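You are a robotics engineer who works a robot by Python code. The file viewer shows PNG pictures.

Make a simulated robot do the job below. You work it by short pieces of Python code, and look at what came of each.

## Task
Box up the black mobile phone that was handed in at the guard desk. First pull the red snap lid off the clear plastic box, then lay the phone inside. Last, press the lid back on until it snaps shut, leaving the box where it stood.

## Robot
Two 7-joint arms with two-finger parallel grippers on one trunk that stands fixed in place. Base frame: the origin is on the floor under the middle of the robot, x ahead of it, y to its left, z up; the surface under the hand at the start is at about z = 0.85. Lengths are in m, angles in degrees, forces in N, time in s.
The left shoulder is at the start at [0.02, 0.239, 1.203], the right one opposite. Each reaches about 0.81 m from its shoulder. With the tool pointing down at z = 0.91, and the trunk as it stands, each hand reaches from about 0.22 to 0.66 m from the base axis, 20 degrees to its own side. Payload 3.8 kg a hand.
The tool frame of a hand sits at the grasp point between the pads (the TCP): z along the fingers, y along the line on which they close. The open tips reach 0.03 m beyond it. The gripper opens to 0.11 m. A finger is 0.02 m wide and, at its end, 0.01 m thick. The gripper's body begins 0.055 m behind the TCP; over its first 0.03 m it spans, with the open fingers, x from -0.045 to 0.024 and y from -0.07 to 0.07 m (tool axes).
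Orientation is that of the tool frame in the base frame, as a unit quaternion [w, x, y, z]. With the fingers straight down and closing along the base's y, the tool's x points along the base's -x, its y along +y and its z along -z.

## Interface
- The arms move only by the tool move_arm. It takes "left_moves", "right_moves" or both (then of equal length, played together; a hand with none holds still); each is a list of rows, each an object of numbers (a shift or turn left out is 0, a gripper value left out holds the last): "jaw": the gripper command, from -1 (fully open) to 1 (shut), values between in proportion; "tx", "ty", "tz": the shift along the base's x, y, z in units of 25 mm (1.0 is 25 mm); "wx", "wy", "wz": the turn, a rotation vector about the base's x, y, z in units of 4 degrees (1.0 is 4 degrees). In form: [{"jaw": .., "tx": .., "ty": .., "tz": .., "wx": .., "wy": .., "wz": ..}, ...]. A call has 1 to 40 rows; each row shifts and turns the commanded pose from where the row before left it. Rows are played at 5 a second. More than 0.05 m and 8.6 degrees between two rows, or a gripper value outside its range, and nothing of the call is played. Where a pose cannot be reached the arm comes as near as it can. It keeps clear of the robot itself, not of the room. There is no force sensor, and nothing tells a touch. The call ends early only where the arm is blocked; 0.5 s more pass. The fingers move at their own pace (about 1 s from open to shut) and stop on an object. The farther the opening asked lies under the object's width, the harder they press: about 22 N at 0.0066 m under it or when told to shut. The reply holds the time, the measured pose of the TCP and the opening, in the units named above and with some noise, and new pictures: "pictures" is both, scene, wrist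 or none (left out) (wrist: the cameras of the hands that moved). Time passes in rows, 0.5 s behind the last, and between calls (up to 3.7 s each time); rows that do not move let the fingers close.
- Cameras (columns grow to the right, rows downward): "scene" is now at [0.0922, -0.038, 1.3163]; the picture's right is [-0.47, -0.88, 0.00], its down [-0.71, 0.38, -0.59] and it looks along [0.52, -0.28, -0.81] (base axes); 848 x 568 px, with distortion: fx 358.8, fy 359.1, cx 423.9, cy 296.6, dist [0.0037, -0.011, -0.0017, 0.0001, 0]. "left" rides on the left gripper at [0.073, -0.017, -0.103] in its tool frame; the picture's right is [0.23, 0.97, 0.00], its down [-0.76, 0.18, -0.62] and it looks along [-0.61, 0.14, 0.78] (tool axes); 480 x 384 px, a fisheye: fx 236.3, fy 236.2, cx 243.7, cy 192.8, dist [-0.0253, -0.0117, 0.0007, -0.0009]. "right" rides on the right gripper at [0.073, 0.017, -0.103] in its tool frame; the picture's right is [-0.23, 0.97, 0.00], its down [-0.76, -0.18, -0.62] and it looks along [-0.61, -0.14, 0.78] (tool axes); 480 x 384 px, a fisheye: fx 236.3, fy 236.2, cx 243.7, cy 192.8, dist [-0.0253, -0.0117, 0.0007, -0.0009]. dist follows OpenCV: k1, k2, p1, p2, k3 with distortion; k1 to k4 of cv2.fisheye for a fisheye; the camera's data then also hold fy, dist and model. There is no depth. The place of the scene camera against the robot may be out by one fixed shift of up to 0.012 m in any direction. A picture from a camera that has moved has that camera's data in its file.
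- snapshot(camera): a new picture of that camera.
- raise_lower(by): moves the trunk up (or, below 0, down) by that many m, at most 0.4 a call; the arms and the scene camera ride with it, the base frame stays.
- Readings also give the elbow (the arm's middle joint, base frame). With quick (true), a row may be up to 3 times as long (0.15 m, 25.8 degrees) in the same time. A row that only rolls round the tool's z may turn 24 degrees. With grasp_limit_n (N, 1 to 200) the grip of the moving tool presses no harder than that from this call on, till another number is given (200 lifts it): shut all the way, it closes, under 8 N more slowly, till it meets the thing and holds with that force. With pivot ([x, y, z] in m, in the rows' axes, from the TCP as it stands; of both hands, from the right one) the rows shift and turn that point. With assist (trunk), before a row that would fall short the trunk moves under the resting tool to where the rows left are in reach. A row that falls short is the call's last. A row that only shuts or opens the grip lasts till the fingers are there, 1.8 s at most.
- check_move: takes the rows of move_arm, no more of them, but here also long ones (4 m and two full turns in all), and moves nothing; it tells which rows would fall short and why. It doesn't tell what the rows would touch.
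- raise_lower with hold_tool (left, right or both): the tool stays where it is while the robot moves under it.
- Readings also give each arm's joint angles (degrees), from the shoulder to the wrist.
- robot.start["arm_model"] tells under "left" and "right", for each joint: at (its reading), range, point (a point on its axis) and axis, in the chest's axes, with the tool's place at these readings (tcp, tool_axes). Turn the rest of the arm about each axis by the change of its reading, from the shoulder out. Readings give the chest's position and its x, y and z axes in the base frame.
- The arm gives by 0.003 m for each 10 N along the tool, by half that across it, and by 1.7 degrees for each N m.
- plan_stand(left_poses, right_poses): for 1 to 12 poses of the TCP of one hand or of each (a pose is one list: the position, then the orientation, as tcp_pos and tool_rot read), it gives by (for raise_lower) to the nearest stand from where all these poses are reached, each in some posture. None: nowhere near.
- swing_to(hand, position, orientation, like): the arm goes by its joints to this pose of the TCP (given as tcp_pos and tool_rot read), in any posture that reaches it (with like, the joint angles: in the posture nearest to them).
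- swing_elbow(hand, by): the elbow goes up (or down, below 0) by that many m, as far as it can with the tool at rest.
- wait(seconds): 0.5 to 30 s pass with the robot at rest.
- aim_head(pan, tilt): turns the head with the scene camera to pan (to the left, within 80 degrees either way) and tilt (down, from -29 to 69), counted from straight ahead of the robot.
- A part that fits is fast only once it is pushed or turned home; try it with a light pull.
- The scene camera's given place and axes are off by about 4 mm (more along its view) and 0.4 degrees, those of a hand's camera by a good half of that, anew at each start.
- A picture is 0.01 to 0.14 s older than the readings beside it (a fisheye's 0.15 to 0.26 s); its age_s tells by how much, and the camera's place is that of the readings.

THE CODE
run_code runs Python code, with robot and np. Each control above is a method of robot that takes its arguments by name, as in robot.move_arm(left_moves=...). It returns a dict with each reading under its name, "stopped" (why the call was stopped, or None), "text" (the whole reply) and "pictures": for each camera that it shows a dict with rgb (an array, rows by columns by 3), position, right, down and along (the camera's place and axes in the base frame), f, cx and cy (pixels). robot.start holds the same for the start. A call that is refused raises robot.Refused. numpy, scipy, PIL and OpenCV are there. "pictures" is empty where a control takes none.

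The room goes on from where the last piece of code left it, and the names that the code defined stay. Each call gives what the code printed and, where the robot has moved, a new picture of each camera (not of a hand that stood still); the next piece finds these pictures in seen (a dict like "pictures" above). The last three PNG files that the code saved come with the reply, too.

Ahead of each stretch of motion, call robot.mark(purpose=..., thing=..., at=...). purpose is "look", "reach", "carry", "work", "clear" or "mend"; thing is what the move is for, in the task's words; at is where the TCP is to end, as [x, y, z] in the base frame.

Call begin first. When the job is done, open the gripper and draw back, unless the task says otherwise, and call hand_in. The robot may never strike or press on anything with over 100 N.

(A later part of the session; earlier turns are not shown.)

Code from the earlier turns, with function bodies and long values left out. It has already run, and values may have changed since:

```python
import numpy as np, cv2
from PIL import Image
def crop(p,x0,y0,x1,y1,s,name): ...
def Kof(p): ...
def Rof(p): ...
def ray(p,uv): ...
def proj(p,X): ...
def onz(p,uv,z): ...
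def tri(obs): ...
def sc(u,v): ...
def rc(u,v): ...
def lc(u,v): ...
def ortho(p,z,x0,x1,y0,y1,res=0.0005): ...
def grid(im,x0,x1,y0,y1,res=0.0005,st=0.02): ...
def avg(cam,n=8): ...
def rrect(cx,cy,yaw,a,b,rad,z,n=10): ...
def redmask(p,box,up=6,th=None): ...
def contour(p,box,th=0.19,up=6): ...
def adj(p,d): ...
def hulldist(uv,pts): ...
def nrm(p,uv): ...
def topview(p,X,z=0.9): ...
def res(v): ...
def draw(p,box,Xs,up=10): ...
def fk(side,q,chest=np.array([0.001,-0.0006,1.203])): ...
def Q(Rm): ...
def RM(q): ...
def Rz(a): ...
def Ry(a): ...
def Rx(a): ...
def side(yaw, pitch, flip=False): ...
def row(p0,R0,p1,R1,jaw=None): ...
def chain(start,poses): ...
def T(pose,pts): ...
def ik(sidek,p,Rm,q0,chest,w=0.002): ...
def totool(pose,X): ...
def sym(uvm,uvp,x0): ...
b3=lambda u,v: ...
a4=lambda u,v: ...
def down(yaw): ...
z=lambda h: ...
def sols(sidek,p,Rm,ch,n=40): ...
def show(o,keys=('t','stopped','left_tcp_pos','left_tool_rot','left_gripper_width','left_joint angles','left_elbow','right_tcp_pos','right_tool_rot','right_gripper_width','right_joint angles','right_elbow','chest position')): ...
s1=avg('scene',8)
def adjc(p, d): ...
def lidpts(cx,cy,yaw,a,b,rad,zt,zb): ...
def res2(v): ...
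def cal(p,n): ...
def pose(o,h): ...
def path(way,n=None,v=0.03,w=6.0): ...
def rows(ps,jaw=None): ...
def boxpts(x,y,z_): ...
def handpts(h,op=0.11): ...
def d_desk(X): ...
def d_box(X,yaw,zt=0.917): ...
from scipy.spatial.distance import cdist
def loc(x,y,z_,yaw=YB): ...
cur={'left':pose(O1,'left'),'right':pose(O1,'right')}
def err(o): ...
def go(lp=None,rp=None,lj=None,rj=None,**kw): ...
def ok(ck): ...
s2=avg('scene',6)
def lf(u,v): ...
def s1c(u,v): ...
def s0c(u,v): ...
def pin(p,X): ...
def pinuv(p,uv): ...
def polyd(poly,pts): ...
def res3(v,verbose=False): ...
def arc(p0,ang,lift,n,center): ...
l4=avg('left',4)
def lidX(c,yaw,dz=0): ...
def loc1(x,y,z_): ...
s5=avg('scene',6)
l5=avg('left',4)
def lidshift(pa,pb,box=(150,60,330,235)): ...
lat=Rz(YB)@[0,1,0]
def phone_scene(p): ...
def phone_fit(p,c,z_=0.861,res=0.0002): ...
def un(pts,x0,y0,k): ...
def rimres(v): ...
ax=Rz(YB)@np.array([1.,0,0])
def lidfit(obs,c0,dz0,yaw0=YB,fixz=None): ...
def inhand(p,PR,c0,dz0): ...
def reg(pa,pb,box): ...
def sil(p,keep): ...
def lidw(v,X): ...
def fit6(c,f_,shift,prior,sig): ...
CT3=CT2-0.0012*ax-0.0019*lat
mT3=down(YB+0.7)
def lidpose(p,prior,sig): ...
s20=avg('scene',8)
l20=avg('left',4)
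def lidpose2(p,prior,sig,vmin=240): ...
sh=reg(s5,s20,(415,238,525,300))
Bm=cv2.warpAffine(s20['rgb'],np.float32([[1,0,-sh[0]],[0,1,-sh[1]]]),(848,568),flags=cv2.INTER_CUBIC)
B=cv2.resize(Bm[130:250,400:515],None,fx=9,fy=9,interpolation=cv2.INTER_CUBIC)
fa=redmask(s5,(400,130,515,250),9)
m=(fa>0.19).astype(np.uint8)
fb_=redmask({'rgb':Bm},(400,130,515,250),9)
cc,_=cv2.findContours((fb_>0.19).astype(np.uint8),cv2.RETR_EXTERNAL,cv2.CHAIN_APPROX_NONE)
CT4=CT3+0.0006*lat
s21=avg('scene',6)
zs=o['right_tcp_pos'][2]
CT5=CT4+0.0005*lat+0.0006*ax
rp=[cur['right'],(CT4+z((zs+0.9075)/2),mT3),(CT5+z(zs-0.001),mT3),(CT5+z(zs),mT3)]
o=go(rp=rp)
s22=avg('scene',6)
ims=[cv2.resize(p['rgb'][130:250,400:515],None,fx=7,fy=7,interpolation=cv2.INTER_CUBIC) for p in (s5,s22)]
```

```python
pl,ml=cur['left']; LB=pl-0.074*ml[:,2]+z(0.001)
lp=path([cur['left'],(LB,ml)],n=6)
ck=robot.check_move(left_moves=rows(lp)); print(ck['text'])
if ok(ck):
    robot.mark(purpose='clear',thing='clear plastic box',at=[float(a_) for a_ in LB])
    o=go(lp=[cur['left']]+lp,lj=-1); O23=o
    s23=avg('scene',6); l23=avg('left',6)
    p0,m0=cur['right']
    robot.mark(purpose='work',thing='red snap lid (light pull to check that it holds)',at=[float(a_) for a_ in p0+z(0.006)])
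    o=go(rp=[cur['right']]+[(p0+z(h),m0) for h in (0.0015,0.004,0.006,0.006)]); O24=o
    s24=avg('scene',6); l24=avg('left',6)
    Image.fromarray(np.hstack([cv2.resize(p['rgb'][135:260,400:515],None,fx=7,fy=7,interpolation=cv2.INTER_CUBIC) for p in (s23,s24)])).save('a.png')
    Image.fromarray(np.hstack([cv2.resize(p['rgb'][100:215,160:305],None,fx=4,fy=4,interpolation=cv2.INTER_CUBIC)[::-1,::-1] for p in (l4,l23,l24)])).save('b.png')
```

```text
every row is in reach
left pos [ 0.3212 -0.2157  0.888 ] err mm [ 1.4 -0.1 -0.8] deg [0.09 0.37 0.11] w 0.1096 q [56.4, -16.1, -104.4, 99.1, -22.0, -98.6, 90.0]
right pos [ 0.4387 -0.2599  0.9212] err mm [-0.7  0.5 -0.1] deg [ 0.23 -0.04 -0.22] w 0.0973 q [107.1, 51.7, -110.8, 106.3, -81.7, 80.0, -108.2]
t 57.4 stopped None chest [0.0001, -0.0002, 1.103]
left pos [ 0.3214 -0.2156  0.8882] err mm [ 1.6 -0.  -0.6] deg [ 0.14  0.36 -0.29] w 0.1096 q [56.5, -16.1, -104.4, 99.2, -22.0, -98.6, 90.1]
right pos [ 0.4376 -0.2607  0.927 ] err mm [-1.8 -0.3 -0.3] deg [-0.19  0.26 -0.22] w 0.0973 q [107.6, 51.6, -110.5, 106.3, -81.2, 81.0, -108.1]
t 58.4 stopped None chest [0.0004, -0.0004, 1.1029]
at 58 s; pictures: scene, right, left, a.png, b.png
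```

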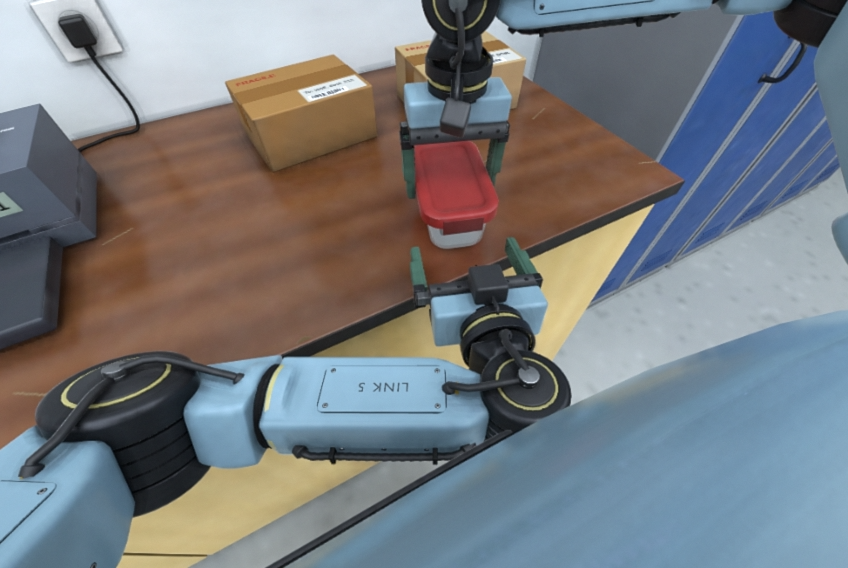

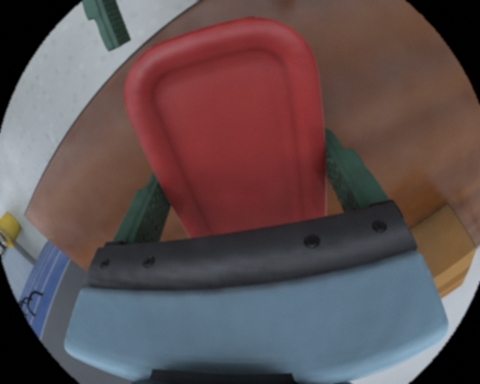

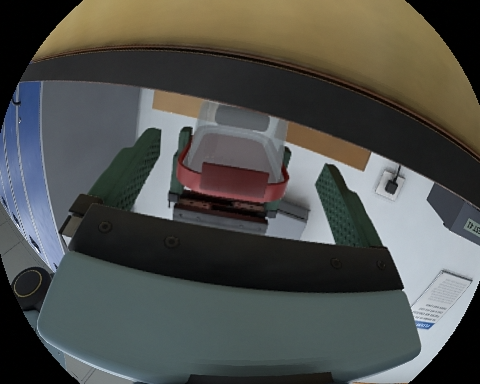

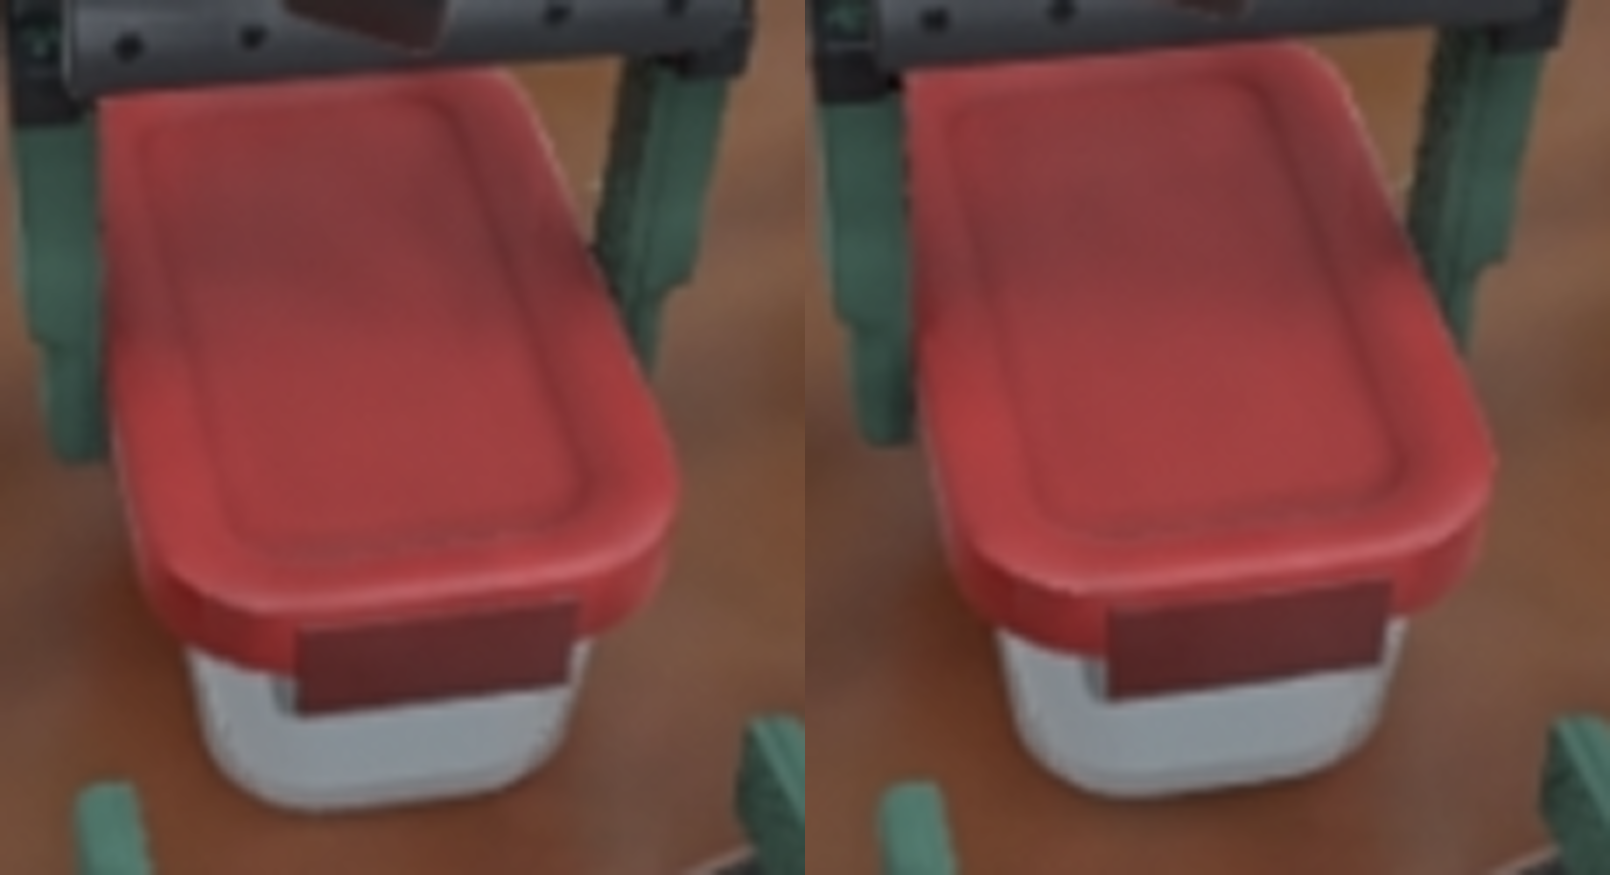

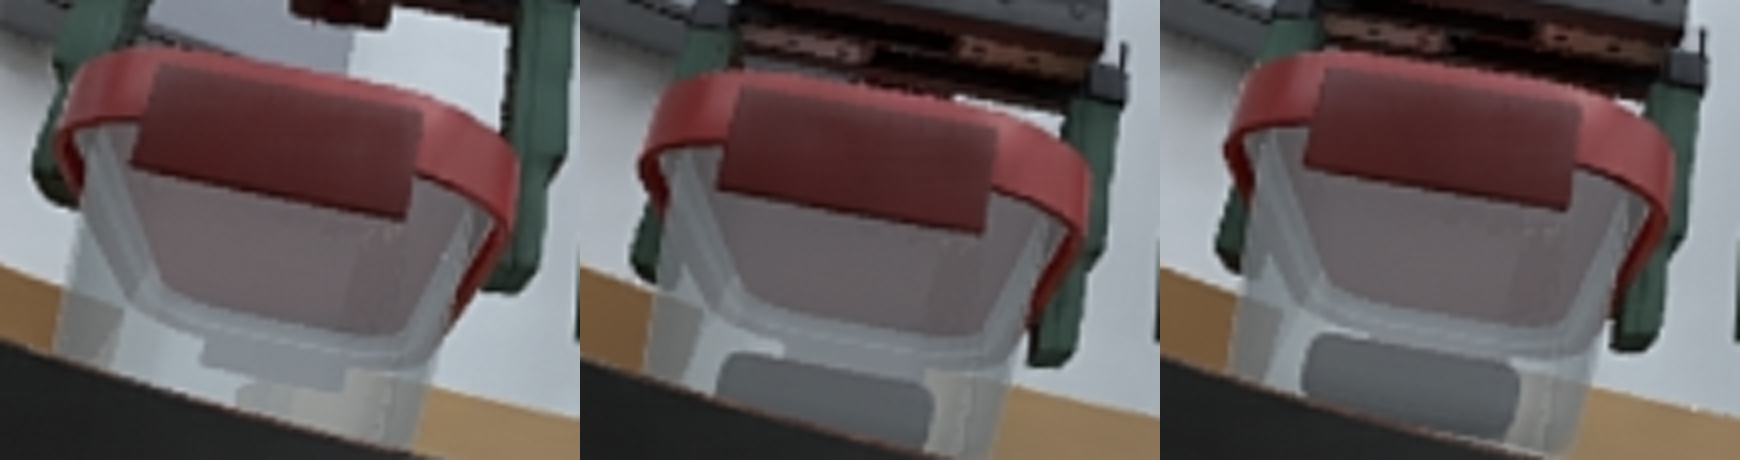

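```python
CF=np.array([0.4408,-0.2608,0]); mF=down(-0.1)
rp=path([cur['right'],(CF+z(0.926),mF)],n=6)+[(CF+z(0.923),mF),(CF+z(0.921),mF),(CF+z(0.9203),mF)]
robot.mark(purpose='carry',thing='clear plastic box (back to how it stood)',at=[float(a_) for a_ in CF+z(0.921)])
o=go(rp=rp); O25=o
s25=avg('scene',6)
Image.fromarray(np.hstack([cv2.resize(p['rgb'][135:260,390:520],None,fx=6,fy=6,interpolation=cv2.INTER_CUBIC) for p in (s2,s25)])).save('a.png')
```

```text
left pos [ 0.321  -0.2155  0.8882] err mm [ 1.2  0.1 -0.6] deg [ 0.14  0.36 -0.29] w 0.1096 q [56.4, -16.1, -104.4, 99.1, -22.0, -98.6, 90.1]
right pos [ 0.4405 -0.2613  0.9229] err mm [-0.3 -0.5  2.6] deg [ 0.11 -0.   -0.47] w 0.0973 q [105.7, 51.9, -109.1, 105.9, -82.3, 81.0, -127.6]
t 60.3 stopped None chest [-0.0, -0.0003, 1.103]
at 60 s; pictures: scene, right, a.png
```

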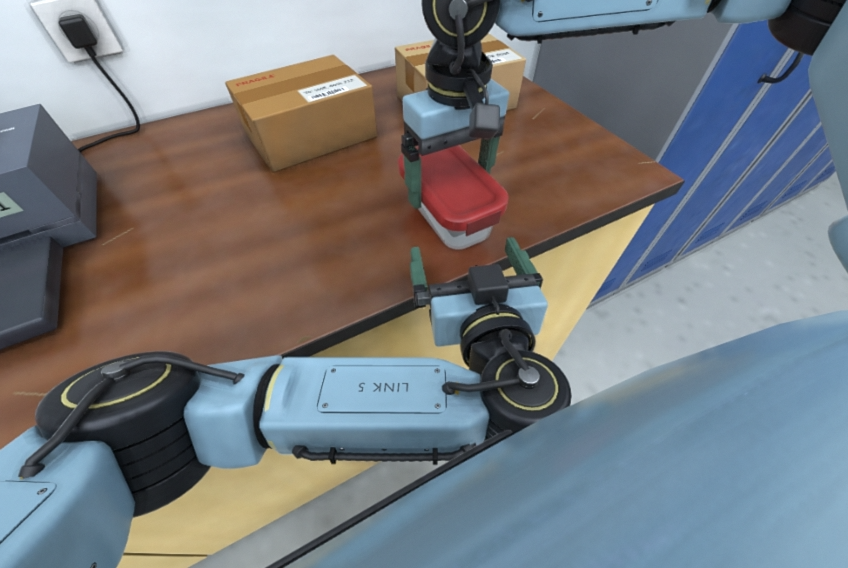

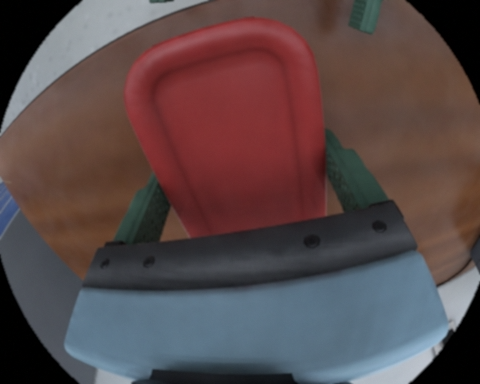

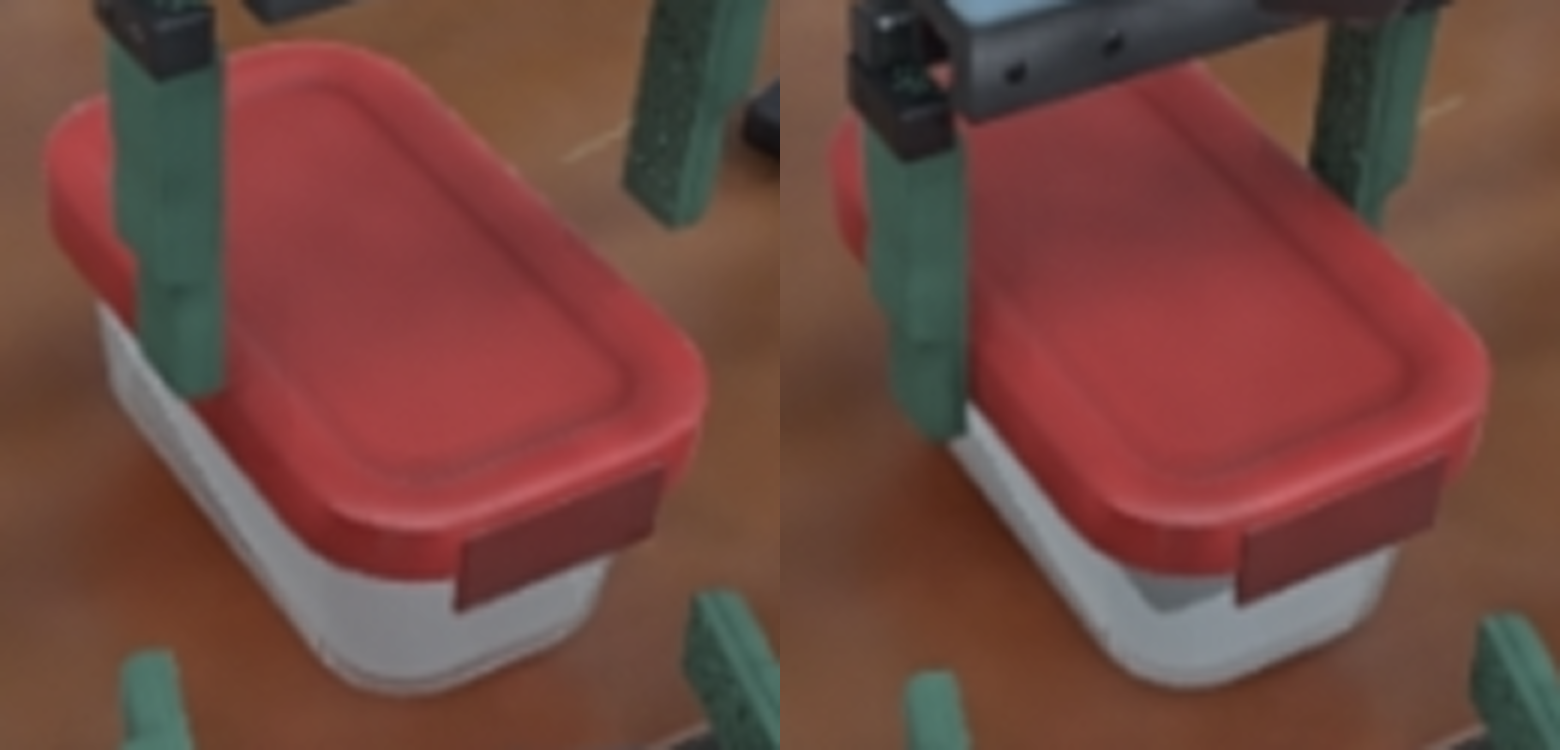

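```python
p0,m0=cur['right']
lp=path([cur['left'],(np.array([0.314,-0.16,0.915]),side(-24,18)),(np.array([0.325,-0.09,0.96]),side(-24,28))],n=9)
rp=path([cur['right'],(p0+z(0.04),m0),(p0+[0,-0.02,0.115],m0)],n=9)
print(min(d_box(T(a_,handpts('left')),0) for a_ in lp),min(d_desk(T(a_,handpts('left'))) for a_ in lp),min(cdist(T(a_,handpts('left')),T(b_,handpts('right'))).min() for a_,b_ in zip(lp,rp)))
ck=robot.check_move(left_moves=rows(lp),right_moves=rows(rp)); print(ck['text'])
if ok(ck):
    robot.mark(purpose='clear',thing='red snap lid and clear plastic box',at=[float(a_) for a_ in rp[-1][0]])
    o=go(rp=[cur['right']]*2,rj=-1)
    o=go(lp,rp); O26=o
    s26=avg('scene',8)
    sh=(reg(s1,s26,(620,160,700,215))+reg(s1,s26,(20,130,100,250)))/2; print(sh)
    Bm=cv2.warpAffine(s26['rgb'],np.float32([[1,0,-sh[0]],[0,1,-sh[1]]]),(848,568),flags=cv2.INTER_CUBIC)
    B=cv2.resize(Bm[130:260,390:520],None,fx=8,fy=8,interpolation=cv2.INTER_CUBIC)
    for pp,col in ((s1,(0,255,0)),({'rgb':Bm},(0,200,255))):
        cc,_=cv2.findContours((redmask(pp,(390,130,520,260),8)>0.19).astype(np.uint8),cv2.RETR_EXTERNAL,cv2.CHAIN_APPROX_NONE); cv2.drawContours(B,cc,-1,col,1)
    Image.fromarray(B).save('a.png')
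```

```text
0.022246607352368462 0.02379244228722266 0.06431309427989404
every row is in reach
left pos [ 0.3212 -0.2154  0.8881] err mm [ 1.4  0.2 -0.7] deg [ 0.05  0.22 -0.05] w 0.1096 q [56.4, -16.1, -104.4, 99.1, -22.0, -98.6, 90.1]
right pos [ 0.44   -0.2612  0.9193] err mm [-0.8 -0.4 -1. ] deg [ 0.23 -0.   -0.47] w 0.1103 q [105.5, 52.0, -109.2, 106.0, -82.5, 80.8, -127.6]
t 60.9 stopped None chest [0.0003, -0.0002, 1.1029]
left pos [ 0.324  -0.09    0.9595] err mm [-1.   0.  -0.5] deg [ 0.24 -0.36 -0.05] w 0.1096 q [61.6, 3.3, -85.1, 132.2, 3.7, -108.1, 75.1]
right pos [ 0.4403 -0.2806  1.0355] err mm [-0.5  0.2  0.2] deg [ 0.23 -0.   -0.47] w 0.1103 q [116.9, 52.8, -104.3, 101.1, -72.8, 94.1, -132.6]
t 63.1 stopped None chest [0.0003, -0.0002, 1.1034]
[-0.1182 -0.9369]
at 63 s; pictures: scene, right, left, a.png
```

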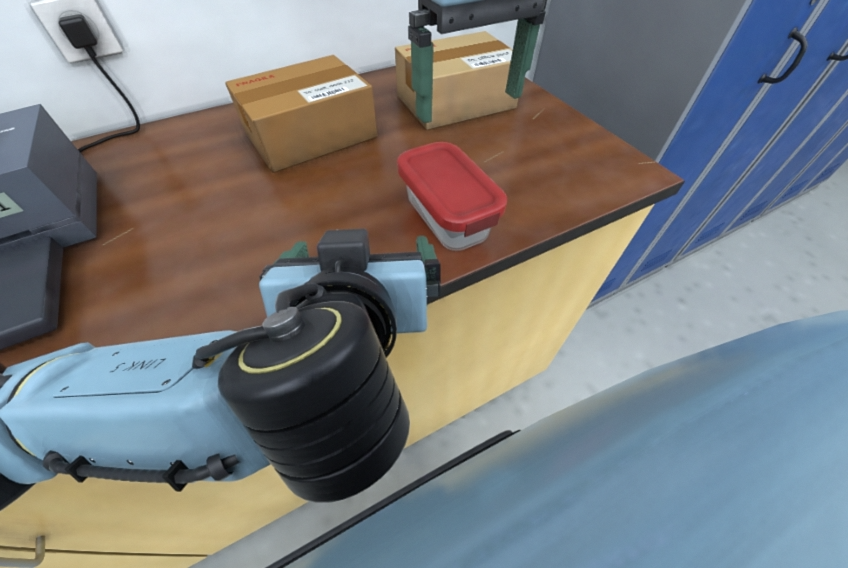

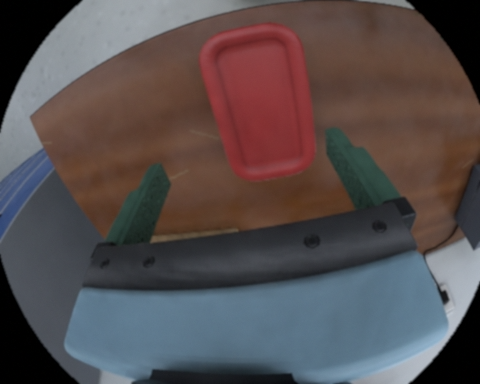

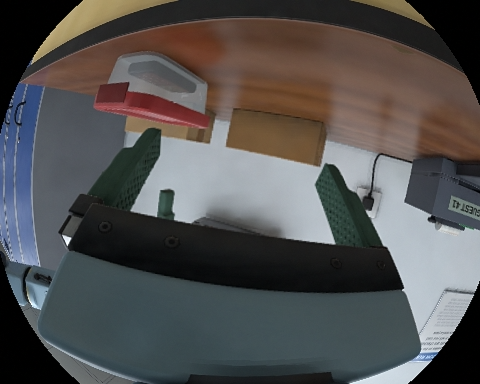

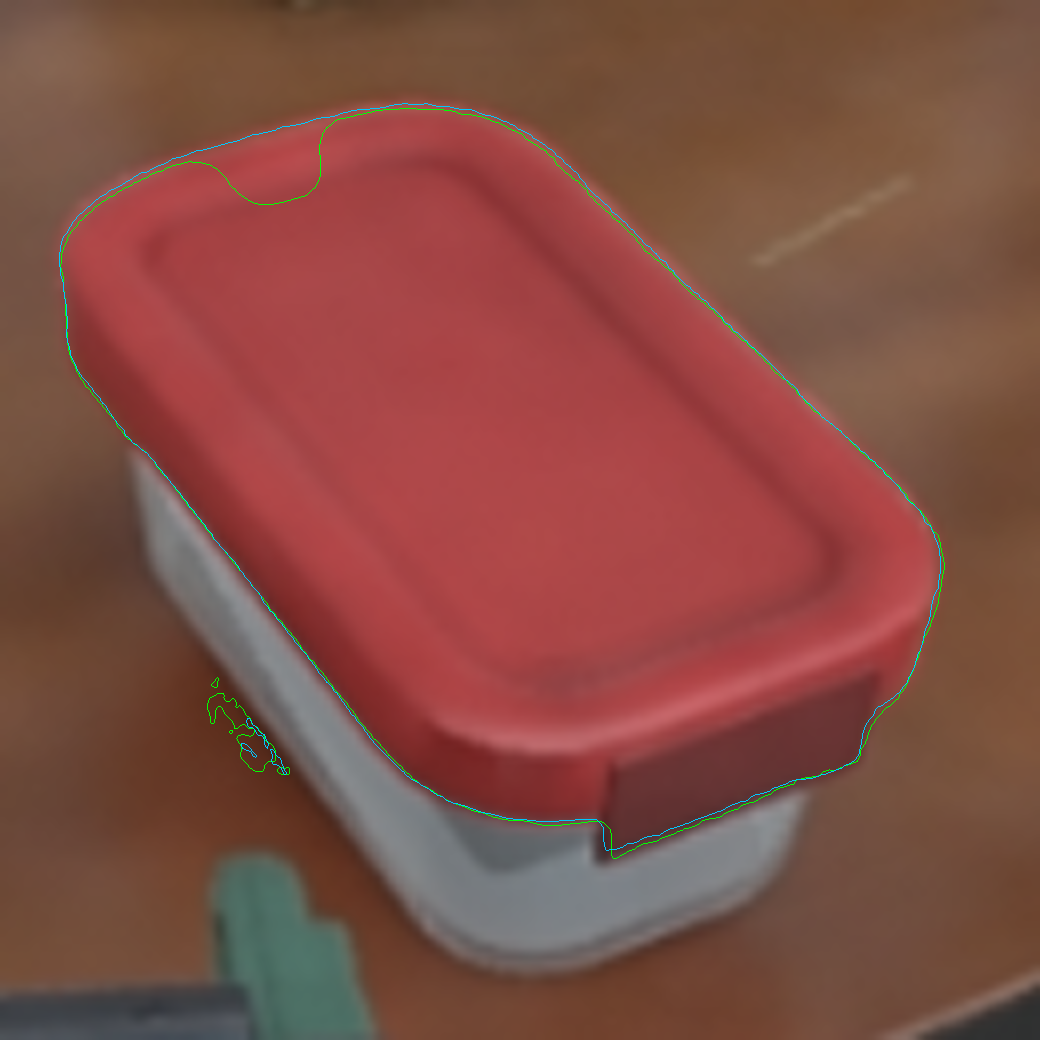

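Request:
hand_in()

```text
Handed in.
```

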